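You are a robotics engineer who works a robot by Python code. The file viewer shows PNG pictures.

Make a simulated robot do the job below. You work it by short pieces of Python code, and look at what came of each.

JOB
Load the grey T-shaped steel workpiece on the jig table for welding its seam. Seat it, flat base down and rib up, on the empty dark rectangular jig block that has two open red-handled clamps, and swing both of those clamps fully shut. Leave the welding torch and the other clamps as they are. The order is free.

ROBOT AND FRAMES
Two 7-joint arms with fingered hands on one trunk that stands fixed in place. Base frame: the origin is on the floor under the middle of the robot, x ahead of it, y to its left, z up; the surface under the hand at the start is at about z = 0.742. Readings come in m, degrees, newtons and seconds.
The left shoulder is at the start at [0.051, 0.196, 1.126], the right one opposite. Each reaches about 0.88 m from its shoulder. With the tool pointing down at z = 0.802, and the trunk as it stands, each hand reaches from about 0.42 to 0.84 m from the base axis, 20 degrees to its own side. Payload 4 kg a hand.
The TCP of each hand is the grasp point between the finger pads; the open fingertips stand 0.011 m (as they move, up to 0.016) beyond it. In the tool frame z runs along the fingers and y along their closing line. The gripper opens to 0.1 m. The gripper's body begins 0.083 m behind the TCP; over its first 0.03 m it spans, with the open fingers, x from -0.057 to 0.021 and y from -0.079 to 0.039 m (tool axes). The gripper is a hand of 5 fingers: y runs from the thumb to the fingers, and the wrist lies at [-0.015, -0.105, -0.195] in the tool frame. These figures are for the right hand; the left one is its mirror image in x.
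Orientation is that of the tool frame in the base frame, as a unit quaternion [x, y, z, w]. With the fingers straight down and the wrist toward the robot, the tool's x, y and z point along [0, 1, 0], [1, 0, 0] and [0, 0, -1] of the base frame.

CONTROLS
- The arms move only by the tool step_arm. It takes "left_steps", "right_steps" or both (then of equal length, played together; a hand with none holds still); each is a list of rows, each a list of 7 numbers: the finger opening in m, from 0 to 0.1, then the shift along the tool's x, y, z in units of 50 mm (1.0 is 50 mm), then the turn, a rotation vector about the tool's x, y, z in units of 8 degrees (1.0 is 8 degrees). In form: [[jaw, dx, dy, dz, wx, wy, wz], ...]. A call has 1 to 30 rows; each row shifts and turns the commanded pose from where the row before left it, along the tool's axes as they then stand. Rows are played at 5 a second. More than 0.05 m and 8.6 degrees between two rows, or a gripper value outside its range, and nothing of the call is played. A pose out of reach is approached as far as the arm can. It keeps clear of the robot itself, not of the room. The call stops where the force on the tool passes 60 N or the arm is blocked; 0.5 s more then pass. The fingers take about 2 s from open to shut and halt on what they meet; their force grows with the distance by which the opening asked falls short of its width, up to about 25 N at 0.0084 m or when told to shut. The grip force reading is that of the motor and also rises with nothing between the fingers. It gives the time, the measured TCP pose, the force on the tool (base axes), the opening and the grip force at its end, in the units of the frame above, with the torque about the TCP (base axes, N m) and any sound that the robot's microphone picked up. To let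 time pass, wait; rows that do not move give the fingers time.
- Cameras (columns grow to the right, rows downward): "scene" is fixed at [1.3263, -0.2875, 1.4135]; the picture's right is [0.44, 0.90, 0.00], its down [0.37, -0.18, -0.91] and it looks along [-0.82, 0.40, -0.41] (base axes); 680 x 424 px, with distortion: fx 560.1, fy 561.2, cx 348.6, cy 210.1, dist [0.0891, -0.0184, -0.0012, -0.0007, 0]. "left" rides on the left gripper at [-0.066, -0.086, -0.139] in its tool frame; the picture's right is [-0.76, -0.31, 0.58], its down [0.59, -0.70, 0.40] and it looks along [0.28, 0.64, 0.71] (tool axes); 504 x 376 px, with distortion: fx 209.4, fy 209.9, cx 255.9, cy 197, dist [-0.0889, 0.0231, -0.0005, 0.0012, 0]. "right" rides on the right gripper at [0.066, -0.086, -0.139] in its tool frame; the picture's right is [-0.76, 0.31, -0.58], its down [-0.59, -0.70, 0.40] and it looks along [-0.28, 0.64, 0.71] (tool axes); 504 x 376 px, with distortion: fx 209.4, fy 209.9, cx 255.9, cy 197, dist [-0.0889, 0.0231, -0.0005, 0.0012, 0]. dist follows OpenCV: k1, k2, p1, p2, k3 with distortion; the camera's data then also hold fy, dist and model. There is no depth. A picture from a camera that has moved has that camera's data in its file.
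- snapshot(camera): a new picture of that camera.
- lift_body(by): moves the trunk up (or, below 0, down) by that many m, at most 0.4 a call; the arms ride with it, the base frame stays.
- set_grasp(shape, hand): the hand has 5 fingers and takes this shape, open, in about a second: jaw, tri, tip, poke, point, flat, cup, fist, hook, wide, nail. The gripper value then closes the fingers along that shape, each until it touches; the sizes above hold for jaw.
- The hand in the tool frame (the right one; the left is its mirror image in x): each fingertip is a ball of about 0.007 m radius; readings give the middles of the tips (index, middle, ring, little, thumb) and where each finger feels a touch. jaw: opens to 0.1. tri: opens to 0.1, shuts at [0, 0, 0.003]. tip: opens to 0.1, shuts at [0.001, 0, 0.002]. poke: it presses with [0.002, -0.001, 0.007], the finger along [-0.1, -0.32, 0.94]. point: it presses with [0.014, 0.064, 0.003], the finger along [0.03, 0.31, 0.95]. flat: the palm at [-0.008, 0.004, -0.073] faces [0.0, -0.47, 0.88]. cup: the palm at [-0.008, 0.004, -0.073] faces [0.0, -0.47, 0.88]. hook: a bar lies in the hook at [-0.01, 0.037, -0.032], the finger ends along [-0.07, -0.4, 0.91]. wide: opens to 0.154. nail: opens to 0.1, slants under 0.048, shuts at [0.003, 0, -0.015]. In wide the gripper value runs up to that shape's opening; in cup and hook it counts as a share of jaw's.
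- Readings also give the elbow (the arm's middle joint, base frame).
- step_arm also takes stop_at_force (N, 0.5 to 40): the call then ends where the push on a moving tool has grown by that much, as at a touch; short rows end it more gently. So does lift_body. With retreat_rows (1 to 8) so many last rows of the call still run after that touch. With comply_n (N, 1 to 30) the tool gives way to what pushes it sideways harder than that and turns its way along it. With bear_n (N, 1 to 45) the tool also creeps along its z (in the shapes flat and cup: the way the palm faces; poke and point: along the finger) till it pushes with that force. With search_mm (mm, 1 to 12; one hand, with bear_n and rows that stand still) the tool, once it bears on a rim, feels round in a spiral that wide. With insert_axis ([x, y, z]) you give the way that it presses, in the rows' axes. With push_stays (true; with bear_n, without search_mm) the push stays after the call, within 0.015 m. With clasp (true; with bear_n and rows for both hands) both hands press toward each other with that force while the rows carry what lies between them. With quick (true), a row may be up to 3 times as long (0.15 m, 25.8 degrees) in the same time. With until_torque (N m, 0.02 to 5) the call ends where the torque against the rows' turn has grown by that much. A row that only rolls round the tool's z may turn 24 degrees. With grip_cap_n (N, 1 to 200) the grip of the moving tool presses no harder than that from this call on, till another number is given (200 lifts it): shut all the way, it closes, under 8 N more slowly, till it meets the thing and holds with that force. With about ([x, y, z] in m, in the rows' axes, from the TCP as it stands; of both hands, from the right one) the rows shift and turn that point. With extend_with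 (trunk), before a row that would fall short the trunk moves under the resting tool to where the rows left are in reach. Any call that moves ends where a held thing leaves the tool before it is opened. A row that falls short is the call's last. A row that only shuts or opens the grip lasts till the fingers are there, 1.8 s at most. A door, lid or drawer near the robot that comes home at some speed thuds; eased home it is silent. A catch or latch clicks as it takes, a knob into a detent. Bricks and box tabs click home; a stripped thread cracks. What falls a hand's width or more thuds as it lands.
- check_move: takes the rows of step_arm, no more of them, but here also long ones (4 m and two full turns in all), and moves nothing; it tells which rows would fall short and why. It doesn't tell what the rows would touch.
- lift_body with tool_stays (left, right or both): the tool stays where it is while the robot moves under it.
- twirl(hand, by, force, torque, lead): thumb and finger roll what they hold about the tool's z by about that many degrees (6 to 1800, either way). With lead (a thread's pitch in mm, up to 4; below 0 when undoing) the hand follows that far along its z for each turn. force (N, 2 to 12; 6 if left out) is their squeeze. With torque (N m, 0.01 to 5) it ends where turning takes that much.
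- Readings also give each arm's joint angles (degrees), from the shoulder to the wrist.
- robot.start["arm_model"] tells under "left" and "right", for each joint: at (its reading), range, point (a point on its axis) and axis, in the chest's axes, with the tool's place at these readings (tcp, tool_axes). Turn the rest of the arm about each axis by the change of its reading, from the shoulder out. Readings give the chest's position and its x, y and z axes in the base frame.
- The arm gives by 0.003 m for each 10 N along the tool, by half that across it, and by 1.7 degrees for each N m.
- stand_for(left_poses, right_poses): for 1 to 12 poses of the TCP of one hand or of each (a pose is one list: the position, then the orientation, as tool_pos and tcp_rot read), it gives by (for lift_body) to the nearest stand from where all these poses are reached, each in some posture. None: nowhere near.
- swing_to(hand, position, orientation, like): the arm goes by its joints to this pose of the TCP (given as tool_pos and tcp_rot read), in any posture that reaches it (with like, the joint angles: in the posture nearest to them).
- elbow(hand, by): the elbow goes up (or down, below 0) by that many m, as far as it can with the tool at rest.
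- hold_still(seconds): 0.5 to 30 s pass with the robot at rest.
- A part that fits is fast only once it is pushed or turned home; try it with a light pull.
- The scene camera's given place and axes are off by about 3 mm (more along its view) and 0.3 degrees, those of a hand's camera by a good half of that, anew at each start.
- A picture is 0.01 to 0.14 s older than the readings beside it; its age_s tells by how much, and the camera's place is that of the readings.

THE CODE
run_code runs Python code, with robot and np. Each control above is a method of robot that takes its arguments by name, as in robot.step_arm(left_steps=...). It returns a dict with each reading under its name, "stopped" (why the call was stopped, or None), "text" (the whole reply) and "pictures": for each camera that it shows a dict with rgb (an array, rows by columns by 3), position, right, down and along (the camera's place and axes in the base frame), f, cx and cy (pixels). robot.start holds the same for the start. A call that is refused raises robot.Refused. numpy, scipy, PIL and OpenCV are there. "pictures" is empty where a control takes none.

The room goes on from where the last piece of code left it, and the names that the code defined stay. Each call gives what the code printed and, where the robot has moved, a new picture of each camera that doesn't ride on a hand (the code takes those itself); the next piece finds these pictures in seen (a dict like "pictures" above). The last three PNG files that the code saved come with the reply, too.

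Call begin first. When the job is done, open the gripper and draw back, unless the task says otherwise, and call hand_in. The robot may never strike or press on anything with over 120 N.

Request:
begin()

```text
The code runs in /workdir/runs/start0.
time_s: 0.0
left_tool_pos: [0.4215, 0.4597, 1.1087]
left_tcp_rot: [0.707, 0.707, -0.001, 0.0]
left_wrist_force: [0.9, -0.2, 0.1]
left_wrist_torque: [-0.01, 0.03, 0.0]
left_grip_width: 0.0999
left_grasp_force: 0.0
left_shape: jaw
left_fingertips: [[-0.0062, 0.0544, 0.0003], [0.0108, 0.057, 0.0037], [0.0283, 0.0584, 0.0003], [0.043, 0.0535, -0.0208], [-0.0001, -0.0575, 0.0028]]
left_joint angles: [27.5, 77.3, 22.2, 111.1, 80.7, -100.3, 16.1]
left_elbow: [0.0998, 0.5332, 1.0779]
right_tool_pos: [0.5118, 0.0928, 1.1079]
right_tcp_rot: [0.707, 0.707, 0.0, -0.001]
right_wrist_force: [-0.1, 0.4, 0.0]
right_wrist_torque: [-0.03, -0.01, 0.02]
right_grip_width: 0.1
right_grasp_force: 0.1
right_shape: jaw
right_fingertips: [[0.0064, 0.0551, -0.0001], [-0.0109, 0.0579, 0.0037], [-0.0281, 0.0565, 0.001], [-0.0432, 0.0532, -0.0213], [-0.0009, -0.0582, 0.0027]]
right_joint angles: [96.8, 4.9, -60.4, 97.1, 53.5, -115.2, 74.1]
right_elbow: [0.3933, -0.1984, 1.1465]
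trunk travel left (down, up): [-0.325, 0.422]
chest position: [0.0311, 0.0001, 1.128]
chest axes: [[0.9946, -0.0001, -0.1035], [0.0001, 1.0, -0.0002], [0.1035, 0.0002, 0.9946]]
at 0 s; pictures: scene
```

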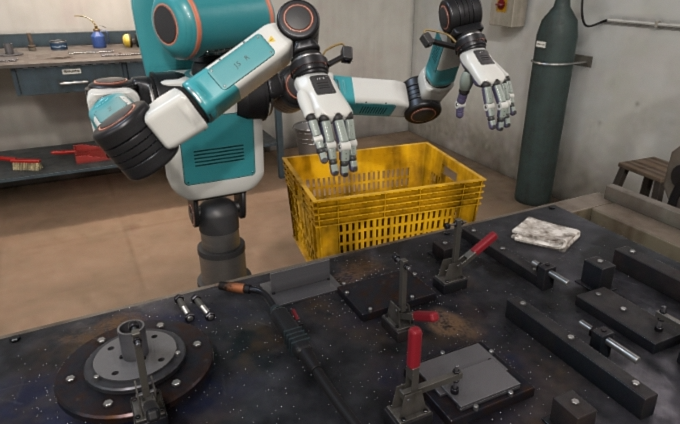

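```python
from PIL import Image
import cv2, numpy as np
print(robot.start.keys())
s=robot.snapshot(camera='scene'); 
p=s['pictures']['scene']
print({k:v for k,v in p.items() if k!='rgb'})
im=Image.fromarray(p['rgb'])
im.crop((200,190,560,424)).resize((1440,936),Image.LANCZOS).save('a.png')
for c in ['left','right']:
    s=robot.snapshot(camera=c); q=s['pictures'][c]
    print({k:v for k,v in q.items() if k!='rgb'})
    Image.fromarray(q['rgb']).resize((1008,752),Image.LANCZOS).save(c+'.png')
print(robot.start['arm_model'])
```

```text
dict_keys(['stopped', 'text', 'time_s', 'left_tool_pos', 'left_tcp_rot', 'left_wrist_force', 'left_wrist_torque', 'left_grip_width', 'left_grasp_force', 'left_shape', 'left_fingertips', 'left_joint angles', 'left_elbow', 'right_tool_pos', 'right_tcp_rot', 'right_wrist_force', 'right_wrist_torque', 'right_grip_width', 'right_grasp_force', 'right_shape', 'right_fingertips', 'right_joint angles', 'right_elbow', 'trunk travel left (down, up)', 'chest position', 'chest axes', 'pictures', 'arm_model'])
{'position': array([ 1.3263, -0.2875,  1.4135]), 'right': array([0.4432, 0.8964, 0.    ]), 'down': array([ 0.37  , -0.1829, -0.9109]), 'along': array([-0.8165,  0.4037, -0.4127]), 'f': 560.1, 'cx': 348.6, 'cy': 210.1, 'fy': 561.2, 'dist': array([ 0.0891, -0.0184, -0.0012, -0.0007,  0.    ]), 'model': 'radial', 'age_s': 0.09}
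{'position': array([0.3362, 0.3962, 1.2475]), 'right': array([-0.3082, -0.7573, -0.5758]), 'down': array([-0.7033,  0.589 , -0.3982]), 'along': array([ 0.6407,  0.2823, -0.7141]), 'f': 209.4, 'cx': 255.9, 'cy': 197.0, 'fy': 209.9, 'dist': array([-0.0889,  0.0231, -0.0005,  0.0012,  0.    ]), 'model': 'radial', 'age_s': 0.035}
{'position': array([0.4256, 0.1573, 1.2476]), 'right': array([ 0.3068, -0.7574,  0.5764]), 'down': array([-0.7047, -0.5879, -0.3973]), 'along': array([ 0.6397, -0.2842, -0.7141]), 'f': 209.4, 'cx': 255.9, 'cy': 197.0, 'fy': 209.9, 'dist': array([-0.0889,  0.0231, -0.0005,  0.0012,  0.    ]), 'model': 'radial', 'age_s': 0.033}
{'left': {'at': [27.53, 77.26, 22.24, 111.07, 80.73, -100.31, 16.11], 'range': [[-66.0, 170.0], [-23.0, 147.0], [-147.0, 147.0], [2.0, 144.0], [-164.0, 164.0], [-115.0, 115.0], [-172.0, 172.0]], 'point': [[0.0195, 0.125, 0.0003], [0.0195, 0.196, 0.0003], [0.03, 0.2964, -0.0198], [0.0743, 0.5333, -0.0438], [0.1421, 0.5342, 0.0375], [0.2648, 0.4754, 0.2045], [0.3023, 0.4754, 0.1643]], 'axis': [[0.0, -1.0, -0.0002], [0.8866, -0.0001, 0.4626], [-0.102, -0.9754, 0.1954], [0.7532, -0.2041, -0.6254], [-0.5697, 0.2729, -0.7752], [-0.2032, -0.9607, -0.1889], [-0.6815, 0.0003, 0.7319]], 'slides': [False, False, False, False, False, False, False], 'tcp': [0.3897, 0.4603, 0.0215], 'tool_axes': [[0.0002, 1.0, -0.0002], [0.9946, -0.0002, 0.1038], [0.1038, -0.0002, -0.9946]]}, 'right': {'at': [96.81, 4.86, -60.44, 97.13, 53.48, -115.17, 74.12], 'range': [[-66.0, 170.0], [-23.0, 147.0], [-147.0, 147.0], [2.0, 144.0], [-164.0, 164.0], [-115.0, 115.0], [-172.0, 172.0]], 'point': [[0.0195, -0.1254, 0.0002], [0.0195, -0.1964, 0.0002], [0.1214, -0.2051, 0.0124], [0.3595, -0.1991, 0.0561], [0.3784, -0.1102, 0.1102], [0.3551, 0.0773, 0.2136], [0.3926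, 0.0773, 0.1734]], 'axis': [[0.0, -1.0, -0.0002], [0.1189, 0.0002, -0.9929], [0.9893, -0.0848, 0.1185], [-0.145, -0.4917, 0.8586], [-0.1083, 0.8704, 0.4802], [0.7041, -0.2738, 0.6552], [0.6812, 0.0001, -0.7321]], 'slides': [False, False, False, False, False, False, False], 'tcp': [0.4799, 0.0924, 0.0306], 'tool_axes': [[0.0, 1.0, 0.0002], [0.9946, 0.0, 0.1035], [0.1035, 0.0002, -0.9946]]}}
at 0 s; pictures: a.png, left.png, right.png
```

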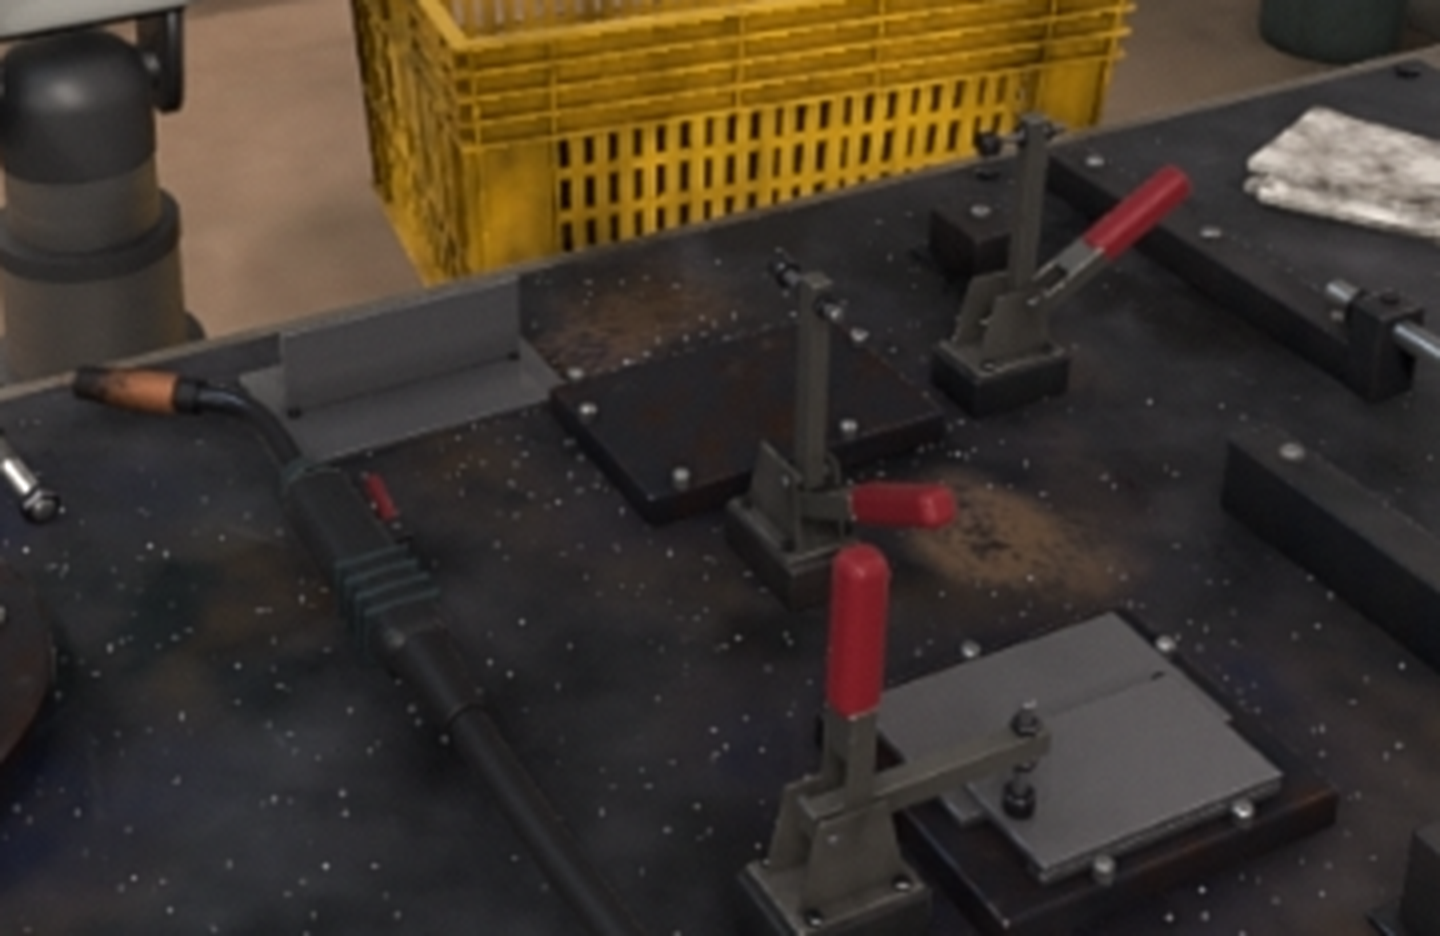

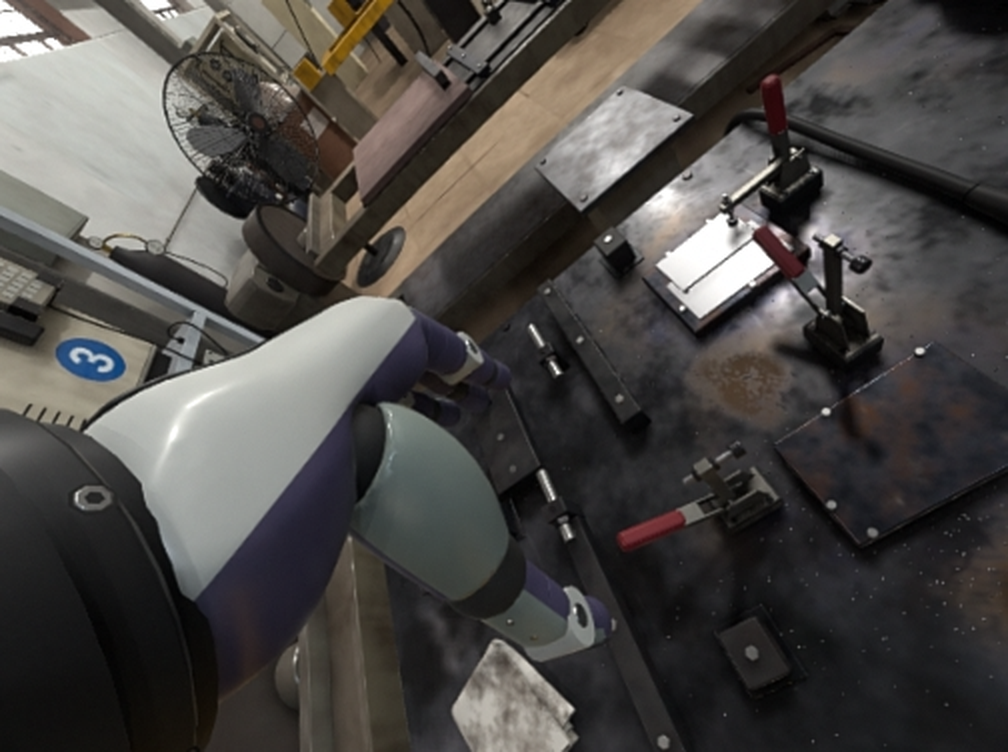

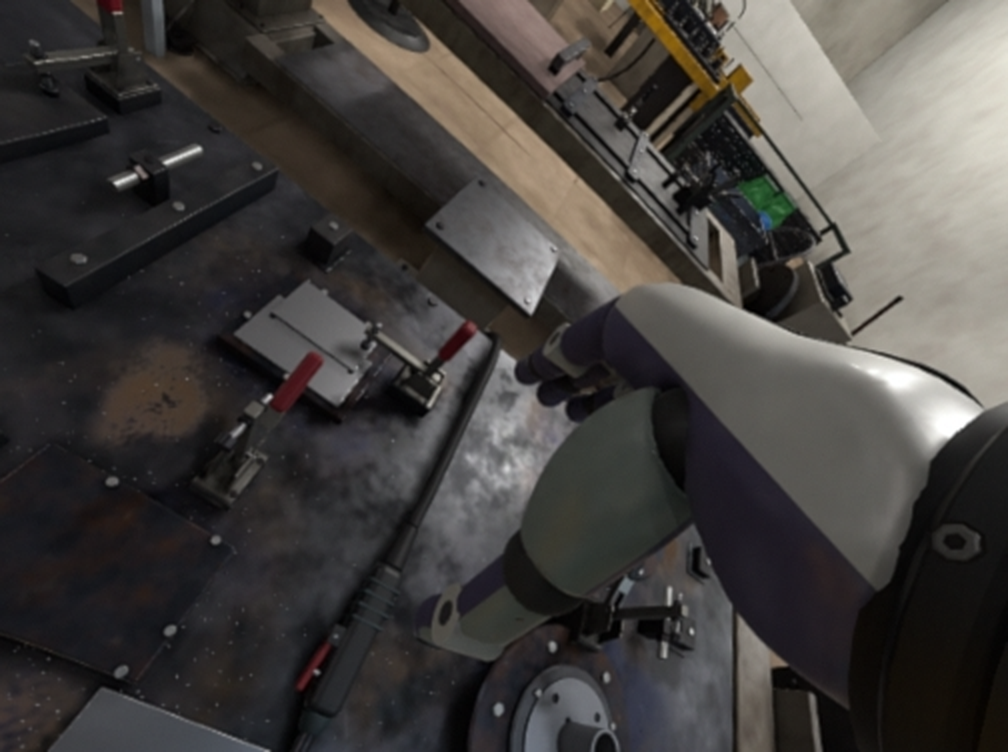

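```python
from scipy.spatial.transform import Rotation as Rot
import pickle
np.set_printoptions(precision=4,suppress=True,linewidth=150)
def K(p): return np.array([[p['f'],0,p['cx']],[0,p['fy'],p['cy']],[0,0,1.]])
def CR(p):
    M=np.array([p['right'],p['down'],p['along']]).T
    u,_,vt=np.linalg.svd(M); return u@vt
def ray(p,uv):
    x=cv2.undistortPointsIter(np.array([[uv]],float),K(p),np.array(p['dist'],float),None,None,(3,100,1e-9))[0,0]
    d=CR(p)@np.array([x[0],x[1],1.]); return np.array(p['position']),d/np.linalg.norm(d)
def onz(p,uv,z):
    o,d=ray(p,uv); return o+d*(z-o[2])/d[2]
def proj(p,X):
    X=np.atleast_2d(X).astype(float); Xc=(X-p['position'])@CR(p)
    return cv2.projectPoints(Xc,np.zeros(3),np.zeros(3),K(p),np.array(p['dist'],float))[0][:,0]
def tri(obs):
    A=np.zeros((3,3));b=np.zeros(3)
    for p,uv in obs:
        o,d=ray(p,uv);M=np.eye(3)-np.outer(d,d);A+=M;b+=M@o
    X=np.linalg.solve(A,b)
    return X,[np.round(proj(p,X)[0]-uv,1) for p,uv in obs]
PICS={}
def snap(c,name=None):
    q=robot.snapshot(camera=c)['pictures'][c]
    if name: PICS[name]=q
    return q
def show(p,fn,box=None,sc=2,gamma=1.0,pts=None,grid=False):
    a=p['rgb']
    if gamma!=1: a=(255*(a/255.)**gamma).astype(np.uint8)
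    im=Image.fromarray(a)
    if box is None: box=(0,0,a.shape[1],a.shape[0])
    im=im.crop(box); im=im.resize((int(im.width*sc),int(im.height*sc)),Image.BICUBIC)
    b=np.array(im)
    if grid:
        st=grid if grid is not True else 20
        for u in range((box[0]//st+1)*st,box[2],st):
            x=int((u+.5-box[0])*sc); cv2.line(b,(x,0),(x,8),(255,255,0),1); cv2.putText(b,str(u),(x-12,22),0,.4,(255,255,0),1)
        for v in range((box[1]//st+1)*st,box[3],st):
            y=int((v+.5-box[1])*sc); cv2.line(b,(0,y),(8,y),(255,255,0),1); cv2.putText(b,str(v),(10,y+4),0,.4,(255,255,0),1)
    if pts is not None:
        for uv in proj(p,pts):
            cv2.circle(b,(int((uv[0]+.5-box[0])*sc),int((uv[1]+.5-box[1])*sc)),3,(0,255,0),1)
    Image.fromarray(b).save(fn)
def ortho(p,z,xr,yr,res=0.0005,gamma=0.7,fn=None,grid=0.02):
    xs=np.arange(xr[1],xr[0],-res); ys=np.arange(yr[1],yr[0],-res)
    X,Y=np.meshgrid(xs,ys,indexing='ij')
    P=np.stack([X,Y,np.full_like(X,z)],-1).reshape(-1,3)
    Xc=(P-p['position'])@CR(p)
    x=Xc[:,0]/Xc[:,2];y=Xc[:,1]/Xc[:,2];r2=x*x+y*y;k1,k2,p1,p2,k3=p['dist']
    f=1+k1*r2+k2*r2*r2
    u=p['f']*(x*f+2*p1*x*y+p2*(r2+2*x*x))+p['cx'];v=p['fy']*(y*f+p1*(r2+2*y*y)+2*p2*x*y)+p['cy']
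    u[Xc[:,2]<0.01]=-99
    a=(255*(p['rgb']/255.)**gamma).astype(np.uint8)
    b=cv2.remap(a,u.reshape(X.shape).astype(np.float32),v.reshape(X.shape).astype(np.float32),cv2.INTER_CUBIC)
    if grid:
        for gx in np.arange(np.ceil(xr[0]/grid)*grid,xr[1],grid):
            r=int(round((xr[1]-gx)/res)); cv2.putText(b,'%.2f'%gx,(2,r+4),0,.4,(255,255,0),1)
            for gy in np.arange(np.ceil(yr[0]/grid)*grid,yr[1],grid):
                c=int(round((yr[1]-gy)/res)); cv2.drawMarker(b,(c,r),(0,255,255),cv2.MARKER_CROSS,5,1)
        for gy in np.arange(np.ceil(yr[0]/grid)*grid,yr[1],grid):
            c=int(round((yr[1]-gy)/res)); cv2.putText(b,'%.2f'%gy,(c-14,12),0,.4,(255,255,0),1)
    if fn: Image.fromarray(b).save(fn)
    return b
S0=snap('scene','S0');L0=snap('left','L0');R0=snap('right','R0')
def sa(u,v): return (200+(u+.5)/4-.5,190+(v+.5)/4-.5)
def h2(u,v): return ((u+.5)/2-.5,(v+.5)/2-.5)
print('pinA',tri([(S0,sa(681,474)),(L0,h2(920,351)),(R0,h2(216,540))]))
print('pinB',tri([(S0,sa(849,425)),(L0,h2(826,411)),(R0,h2(112,482))]))
print('pinA2',tri([(S0,sa(588,408)),(R0,h2(170,631))]))
print('pin',tri([(S0,sa(576,372)),(R0,h2(122,672))]))
print('handle1 tip',tri([(S0,sa(945,505)),(L0,h2(760,233)),(R0,h2(314,358))]))
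print('handle2 tip',tri([(S0,sa(1180,178)),(L0,h2(622,541))]))
for n,uv in dict(c1=(240,378),c2=(562,385),c3=(300,462)).items(): print(n,onz(S0,sa(*uv),0.748))
ortho(S0,0.76,(0.35,0.85),(-0.15,0.45),res=0.0006,fn='a.png',grid=0.05)
ortho(L0,0.76,(0.35,0.85),(-0.15,0.45),res=0.0006,fn='b.png',grid=0.05)
ortho(R0,0.76,(0.35,0.85),(-0.15,0.45),res=0.0006,fn='c.png',grid=0.05)
```

```text
pinA (array([0.4854, 0.179 , 0.761 ]), [array([ 1. , -0.8]), array([0.4, 1.6]), array([ 2.5, -0.2])])
pinB (array([0.4851, 0.2801, 0.7618]), [array([ 1.2, -1. ]), array([0.5, 1.6]), array([3.4, 0. ])])
pinA2 (array([0.4044, 0.1652, 0.7559]), [array([ 0.7, -0. ]), array([0.4, 0.7])])
pin (array([0.368 , 0.1757, 0.7553]), [array([0.7, 0. ]), array([0.5, 0.8])])
handle1 tip (array([0.661 , 0.2117, 0.8424]), [array([ 0.3, -0.8]), array([-0.4,  1.1]), array([1.4, 0.4])])
handle2 tip (array([0.4589, 0.5103, 0.8425]), [array([ 1.1, -0.3]), array([1.3, 0.1])])
c1 [0.2789 0.0097 0.748 ]
c2 [0.3654 0.1667 0.748 ]
c3 [0.3718 0.012  0.748 ]
at 0 s; pictures: a.png, b.png, c.png
```

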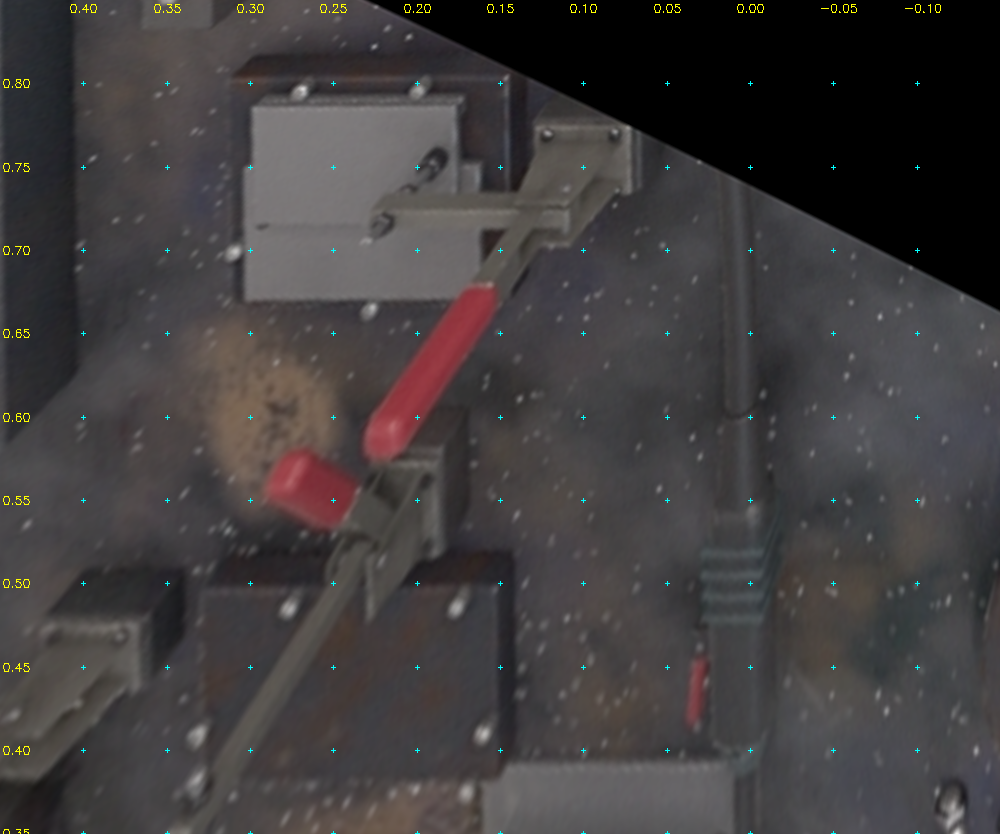

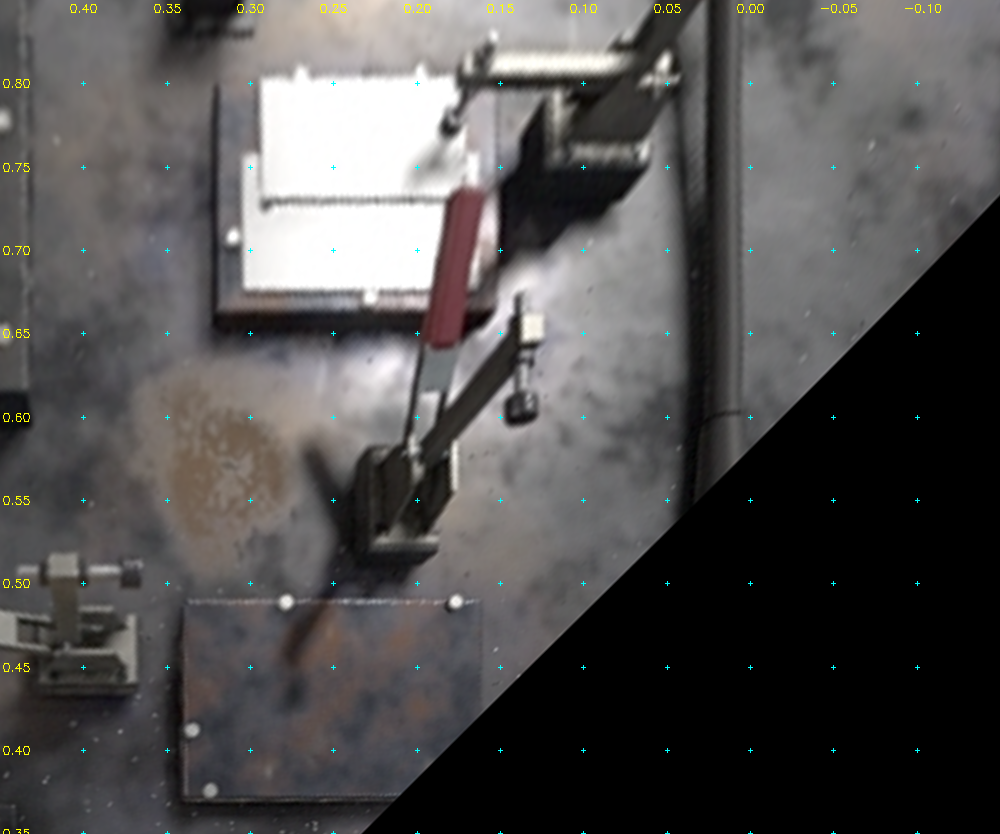

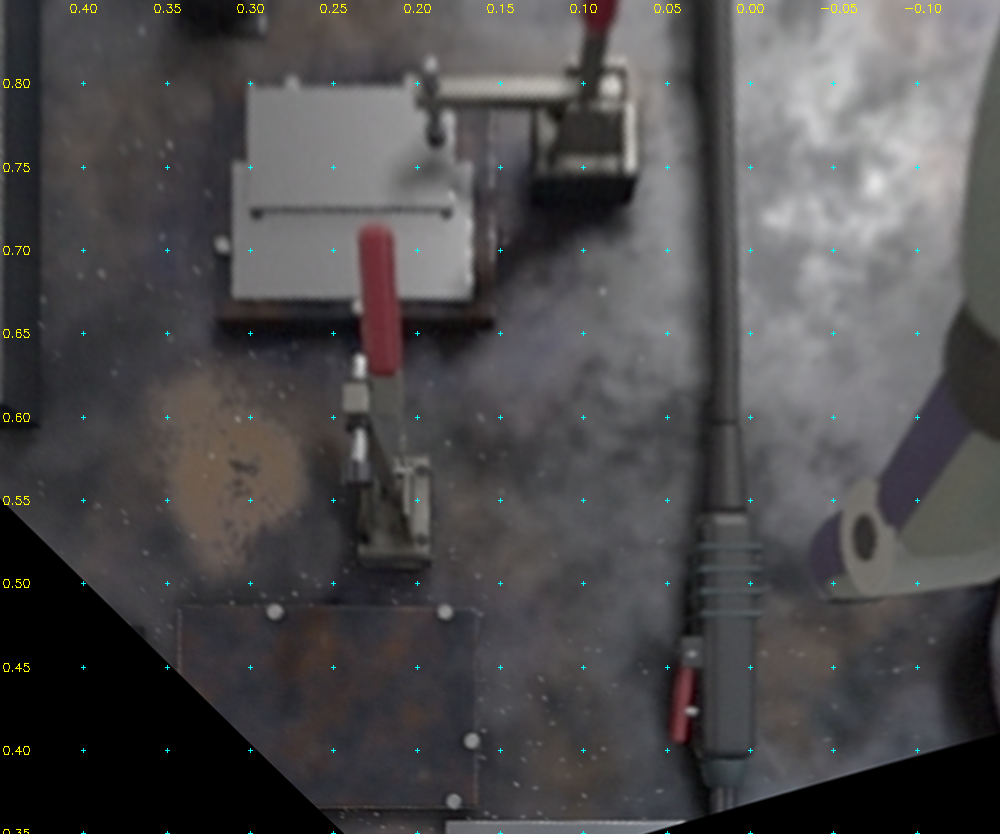

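```python
ST={'r':robot.hold_still(seconds=0.5)}
def upd(r):
    ST['r']=r; return r
def pose(h):
    r=ST['r']; return np.array(r[h+'_tool_pos'],float),Rot.from_quat(r[h+'_tcp_rot'])
RD=Rot.from_matrix(np.array([[0,1,0],[1,0,0],[0,0,-1.]]).T)
def ori(yaw=0,pitch=0,roll=0):
    # pitch>0: fingers lean away from robot (about the tool x); roll about tool y; yaw about base z
    return Rot.from_euler('z',yaw,degrees=True)*Rot.from_euler('y',-pitch,degrees=True)*Rot.from_euler('x',roll,degrees=True)*RD
def rows_between(p0,R0,p1,R1,jaw,step=0.03,ang=6,n=None):
    rv=(R0.inv()*R1).as_rotvec()
    if n is None: n=max(1,int(np.ceil(max(np.linalg.norm(p1-p0)/step,np.degrees(np.linalg.norm(rv))/ang))))
    rows=[];Rc=R0
    for i in range(n):
        d=Rc.inv().apply((p1-p0)/n)/0.05
        rows.append([float(jaw)]+[float(x) for x in d]+[float(x) for x in np.degrees(rv/n)/8])
        Rc=Rc*Rot.from_rotvec(rv/n)
    return rows
JAW={'left':0.1,'right':0.1}
def rep(r,h):
    p,R=pose(h)
    print(h,'stop:',r['stopped'],'pos',p,'z',R.as_matrix()[:,2].round(3),'y',R.as_matrix()[:,1].round(3),'F',r[h+'_wrist_force'],'T',r[h+'_wrist_torque'],'w',r[h+'_grip_width'],'gf',r[h+'_grasp_force'],'q',r[h+'_joint angles'],'el',r[h+'_elbow'])
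def move(h,p1,R1=None,jaw=None,step=0.03,ang=6,**kw):
    p0,R0=pose(h)
    if R1 is None:R1=R0
    if jaw is not None: JAW[h]=jaw
    rows=rows_between(p0,R0,np.array(p1,float),R1,JAW[h],step,ang)
    for i in range(0,len(rows),30):
        r=upd(robot.step_arm(**{h+'_steps':rows[i:i+30]},**kw))
        if r['stopped']: break
    rep(r,h); return r
def chk(h,wps):
    p0,R0=pose(h);rows=[]
    for p1,R1 in wps:
        p1=np.array(p1,float)
        rows+=rows_between(p0,R0,p1,R1,JAW[h],0.08,20);p0,R0=p1,R1
    r=robot.check_move(**{h+'_steps':rows}); print(len(rows),r['text']); return r
def P7(p,R): return [float(x) for x in p]+[float(x) for x in R.as_quat()]
print(ST['r']['text'])
chk('right',[((0.45,-0.02,1.02),ori())])
chk('right',[((0.45,-0.02,1.02),ori()),((0.38,0.02,0.95),ori()),((0.325,0.09,0.78),ori())])
chk('left',[((0.42,0.30,1.02),ori()),((0.325,0.09,0.9),ori()),((0.325,0.09,0.78),ori())])
print(robot.stand_for(left_poses=[P7((0.325,0.09,0.78),ori()),P7((0.325,0.09,0.84),ori()),P7((0.43,0.25,0.84),ori()),P7((0.43,0.25,0.79),ori())])['text'])
print(robot.stand_for(right_poses=[P7((0.325,0.09,0.78),ori()),P7((0.325,0.09,0.84),ori()),P7((0.43,0.25,0.84),ori()),P7((0.43,0.25,0.79),ori())])['text'])
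```

```text
time_s: 0.5
left_tool_pos: [0.4215, 0.4597, 1.1088]
left_tcp_rot: [0.707, 0.707, -0.001, 0.0]
left_wrist_force: [0.0, 0.6, -1.1]
left_mean force: [0.08, -0.11, -0.23]
left_wrist_torque: [-0.02, 0.0, -0.03]
left_grip_width: 0.0999
left_grasp_force: 0.0
left_shape: jaw
left_fingertips: [[-0.0062, 0.0544, 0.0003], [0.0108, 0.057, 0.0037], [0.0283, 0.0584, 0.0003], [0.043, 0.0535, -0.0208], [-0.0001, -0.0575, 0.0028]]
left_joint angles: [27.5, 77.3, 22.2, 111.1, 80.7, -100.3, 16.1]
left_elbow: [0.0998, 0.5332, 1.0779]
right_tool_pos: [0.5118, 0.0928, 1.1078]
right_tcp_rot: [0.707, 0.707, 0.0, -0.001]
right_wrist_force: [0.3, 0.0, 0.4]
right_mean force: [0.13, -0.06, -0.35]
right_wrist_torque: [-0.02, 0.01, -0.02]
right_grip_width: 0.1
right_grasp_force: 0.1
right_shape: jaw
right_fingertips: [[0.0064, 0.0551, -0.0001], [-0.0109, 0.0579, 0.0037], [-0.0281, 0.0565, 0.001], [-0.0432, 0.0532, -0.0213], [-0.0009, -0.0582, 0.0027]]
right_joint angles: [96.8, 4.9, -60.4, 97.1, 53.5, -115.2, 74.1]
right_elbow: [0.3933, -0.1984, 1.1465]
trunk travel left (down, up): [-0.325, 0.422]
chest position: [0.0312, 0.0001, 1.128]
chest axes: [[0.9946, -0.0001, -0.1035], [0.0001, 1.0, -0.0002], [0.1035, 0.0002, 0.9946]]
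2 every row is in reach
right fingertips at the last pose, as now bent (base frame): [[0.505, -0.014, 1.021], [0.507, -0.031, 1.017], [0.507, -0.048, 1.021], [0.503, -0.063, 1.042], [0.392, -0.02, 1.018]]
7 every row is in reach
right fingertips at the last pose, as now bent (base frame): [[0.381, 0.095, 0.781], [0.383, 0.078, 0.777], [0.383, 0.061, 0.781], [0.379, 0.046, 0.802], [0.268, 0.089, 0.777]]
9 left hand would fall short: row 4, 5, 6, 7, 8, 9 (row 4: joint 4 at its end (1 is at the shoulder); short by 0.011 m and 0.0 degrees; the last pose is in reach with the trunk moved by 0.05 m; with extend_with the robot looks for a place from which the rows are in reach)
left fingertips at the last pose, as now bent (base frame): [[0.38, 0.085, 0.78], [0.382, 0.102, 0.776], [0.383, 0.119, 0.78], [0.378, 0.134, 0.801], [0.267, 0.091, 0.776]]
by: 0.1
by: 0.0
at 1 s; pictures: scene
```

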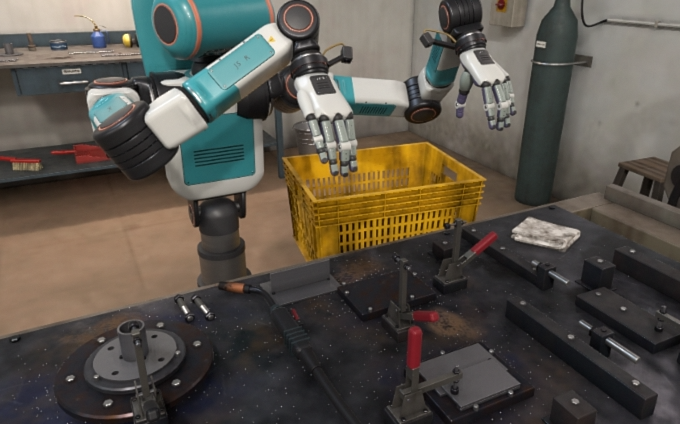

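```python
move('right',(0.38,0.0,0.97),ori())
upd(robot.hold_still(seconds=0.5))
R1=snap('right','R1'); show(R1,'a.png',gamma=0.7)
move('right',(0.36,-0.04,0.88),ori(30))
upd(robot.hold_still(seconds=0.5))
R2=snap('right','R2'); show(R2,'b.png',gamma=0.7)
```

```text
right stop: None pos [0.3818 0.0008 0.9693] z [-0.001  0.001 -1.   ] y [ 1.     0.    -0.001] F [-0.1, 0.1, -0.1] T [0.0, 0.01, 0.01] w 0.1 gf 0.0 q [105.2, 25.7, -90.9, 138.3, 63.6, -99.7, 110.6] el [0.3661, -0.3207, 1.1859]
right stop: None pos [ 0.3712 -0.0156  0.9343] z [ 0.003 -0.005 -1.   ] y [0.976 0.219 0.002] F [0.5, 0.1, 0.3] T [-0.02, -0.06, -0.01] w 0.1 gf 0.1 q [101.0, 33.4, -95.6, 143.9, 53.8, -90.6, 99.0] el [0.3546, -0.3605, 1.1565]
at 5 s; pictures: scene, a.png, b.png
```

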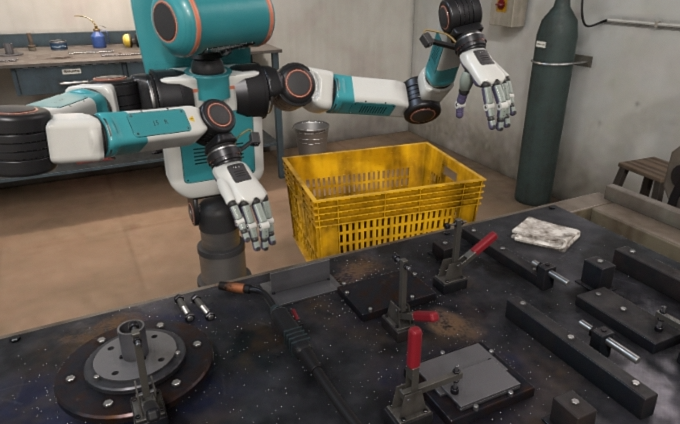

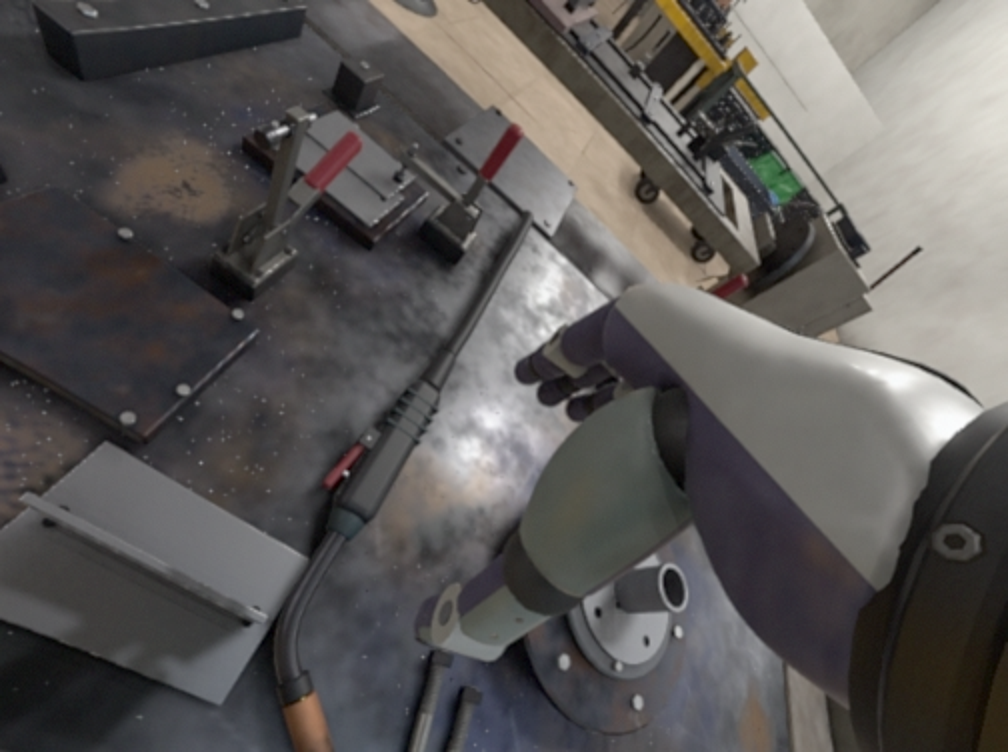

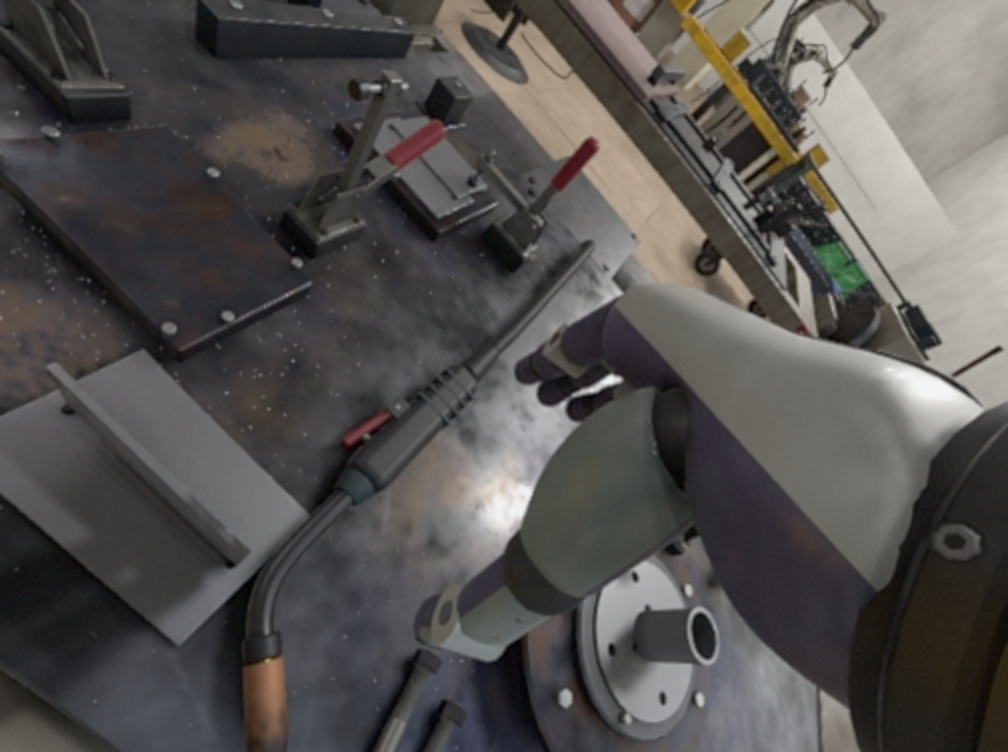

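```python
print(ST['r']['text'])
print(robot.check_move(right_steps=[[0.1,0,0,0,0,0,0]])['text'])
ortho(R1,0.748,(0.22,0.52),(-0.04,0.36),res=0.0004,fn='a.png',grid=0.02)
ortho(R2,0.748,(0.22,0.52),(-0.04,0.36),res=0.0004,fn='b.png',grid=0.02)
```

```text
time_s: 4.6
left_tool_pos: [0.4214, 0.4595, 1.1085]
left_tcp_rot: [0.707, 0.707, -0.001, 0.0]
left_wrist_force: [-0.8, -0.2, -0.3]
left_mean force: [0.01, -0.28, -0.3]
left_wrist_torque: [-0.02, 0.0, 0.0]
left_grip_width: 0.0999
left_grasp_force: 0.1
left_shape: jaw
left_fingertips: [[-0.0062, 0.0544, 0.0003], [0.0108, 0.057, 0.0037], [0.0283, 0.0584, 0.0003], [0.043, 0.0535, -0.0208], [-0.0001, -0.0575, 0.0028]]
left_joint angles: [26.8, 76.3, 22.7, 111.4, 79.9, -100.6, 15.9]
left_elbow: [0.0979, 0.5326, 1.0789]
right_tool_pos: [0.3713, -0.0159, 0.9342]
right_tcp_rot: [0.626, 0.78, -0.002, 0.002]
right_wrist_force: [-0.4, -0.3, 0.1]
right_mean force: [-0.01, 0.02, -0.26]
right_wrist_torque: [0.01, 0.02, 0.02]
right_grip_width: 0.1
right_grasp_force: 0.1
right_shape: jaw
right_fingertips: [[0.0064, 0.0551, -0.0001], [-0.0109, 0.0579, 0.0037], [-0.0281, 0.0565, 0.001], [-0.0432, 0.0532, -0.0213], [-0.0009, -0.0582, 0.0027]]
right_joint angles: [101.0, 33.4, -95.5, 143.8, 53.8, -90.7, 99.1]
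right_elbow: [0.3546, -0.3605, 1.1565]
trunk travel left (down, up): [-0.33, 0.417]
chest position: [0.0306, 0.0008, 1.1324]
chest axes: [[0.995, -0.0001, -0.1002], [0.0001, 1.0, -0.0001], [0.1002, 0.0001, 0.995]]
every row is in reach
right fingertips at the last pose, as now bent (base frame): [[0.425, 0.001, 0.933], [0.43, -0.015, 0.929], [0.434, -0.032, 0.933], [0.434, -0.047, 0.954], [0.316, -0.03, 0.93]]
at 5 s; pictures: scene, a.png, b.png
```

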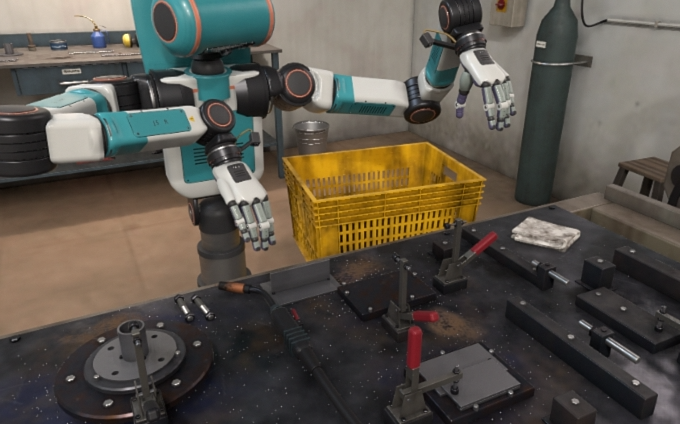

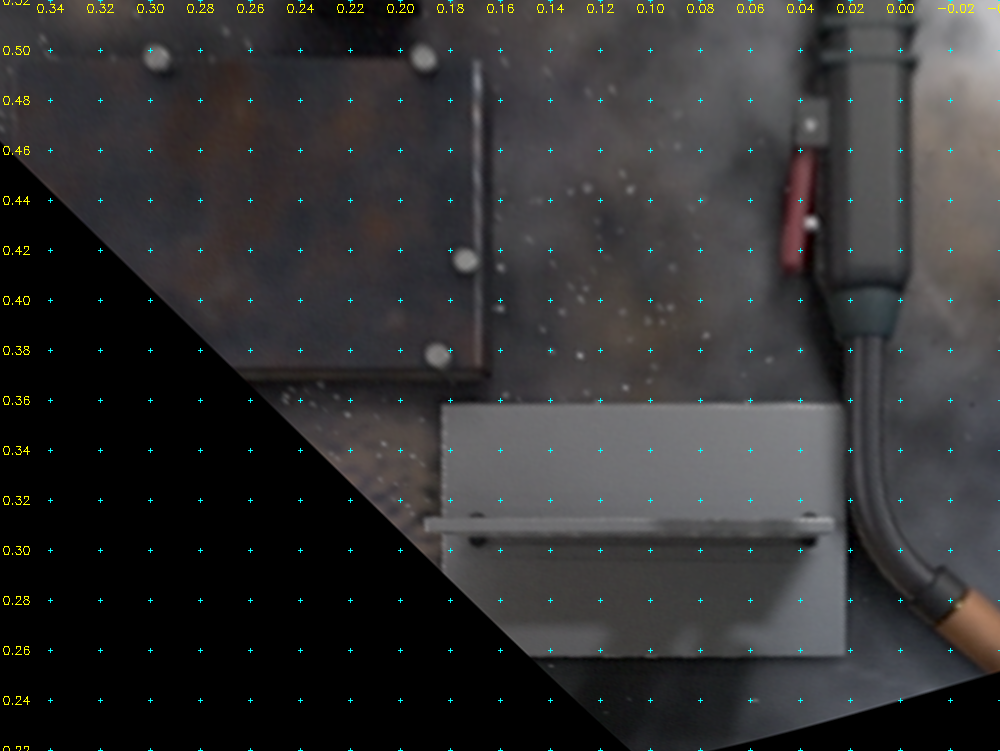

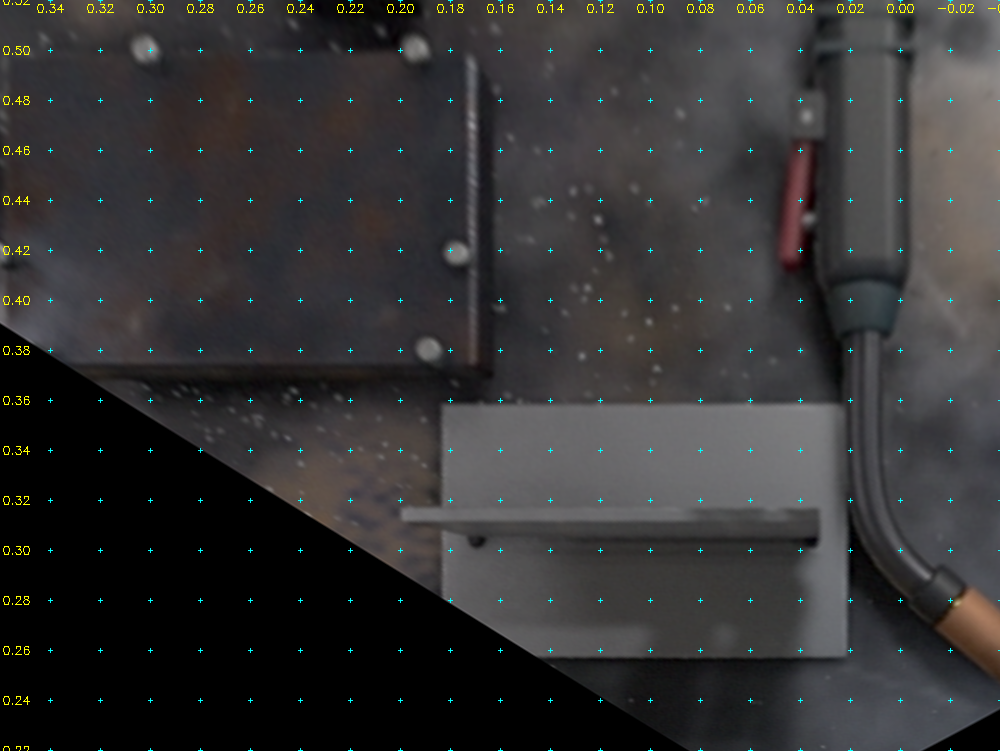

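```python
def look(h,name,fn=None):
    upd(robot.hold_still(seconds=0.5))
    q=snap(h,name)
    if fn: show(q,fn,gamma=0.7)
    return q
move('right',(0.42,0.10,0.97),ori(0))
R3=look('right','R3','a.png')
move('right',(0.46,0.22,0.97),ori(0))
R4=look('right','R4','b.png')
move('right',(0.45,0.16,0.96),ori(35))
R5=look('right','R5','c.png')
```

```text
right stop: None pos [0.4214 0.0989 0.9681] z [ 0.003  0.003 -1.   ] y [1.    0.01  0.003] F [0.6, 0.1, 0.0] T [0.01, -0.02, 0.0] w 0.1 gf 0.1 q [106.2, 9.9, -90.7, 119.5, 63.8, -97.9, 107.4] el [0.3904, -0.2267, 1.1785]
right stop: None pos [0.4595 0.2176 0.9703] z [-0.003 -0.006 -1.   ] y [ 1.    -0.008 -0.003] F [0.2, 0.9, 0.5] T [0.02, 0.04, 0.0] w 0.1 gf 0.1 q [104.5, -9.0, -90.8, 91.2, 62.2, -94.6, 99.7] el [0.38, -0.1129, 1.1725]
right stop: None pos [0.4524 0.1613 0.9604] z [ 0.     0.004 -1.   ] y [0.815 0.579 0.003] F [0.2, -0.5, -0.3] T [0.0, -0.01, 0.01] w 0.1 gf 0.0 q [102.0, 10.9, -90.5, 109.7, 61.3, -73.0, 69.1] el [0.3947, -0.2304, 1.1597]
at 11 s; pictures: scene, a.png, b.png, c.png
```

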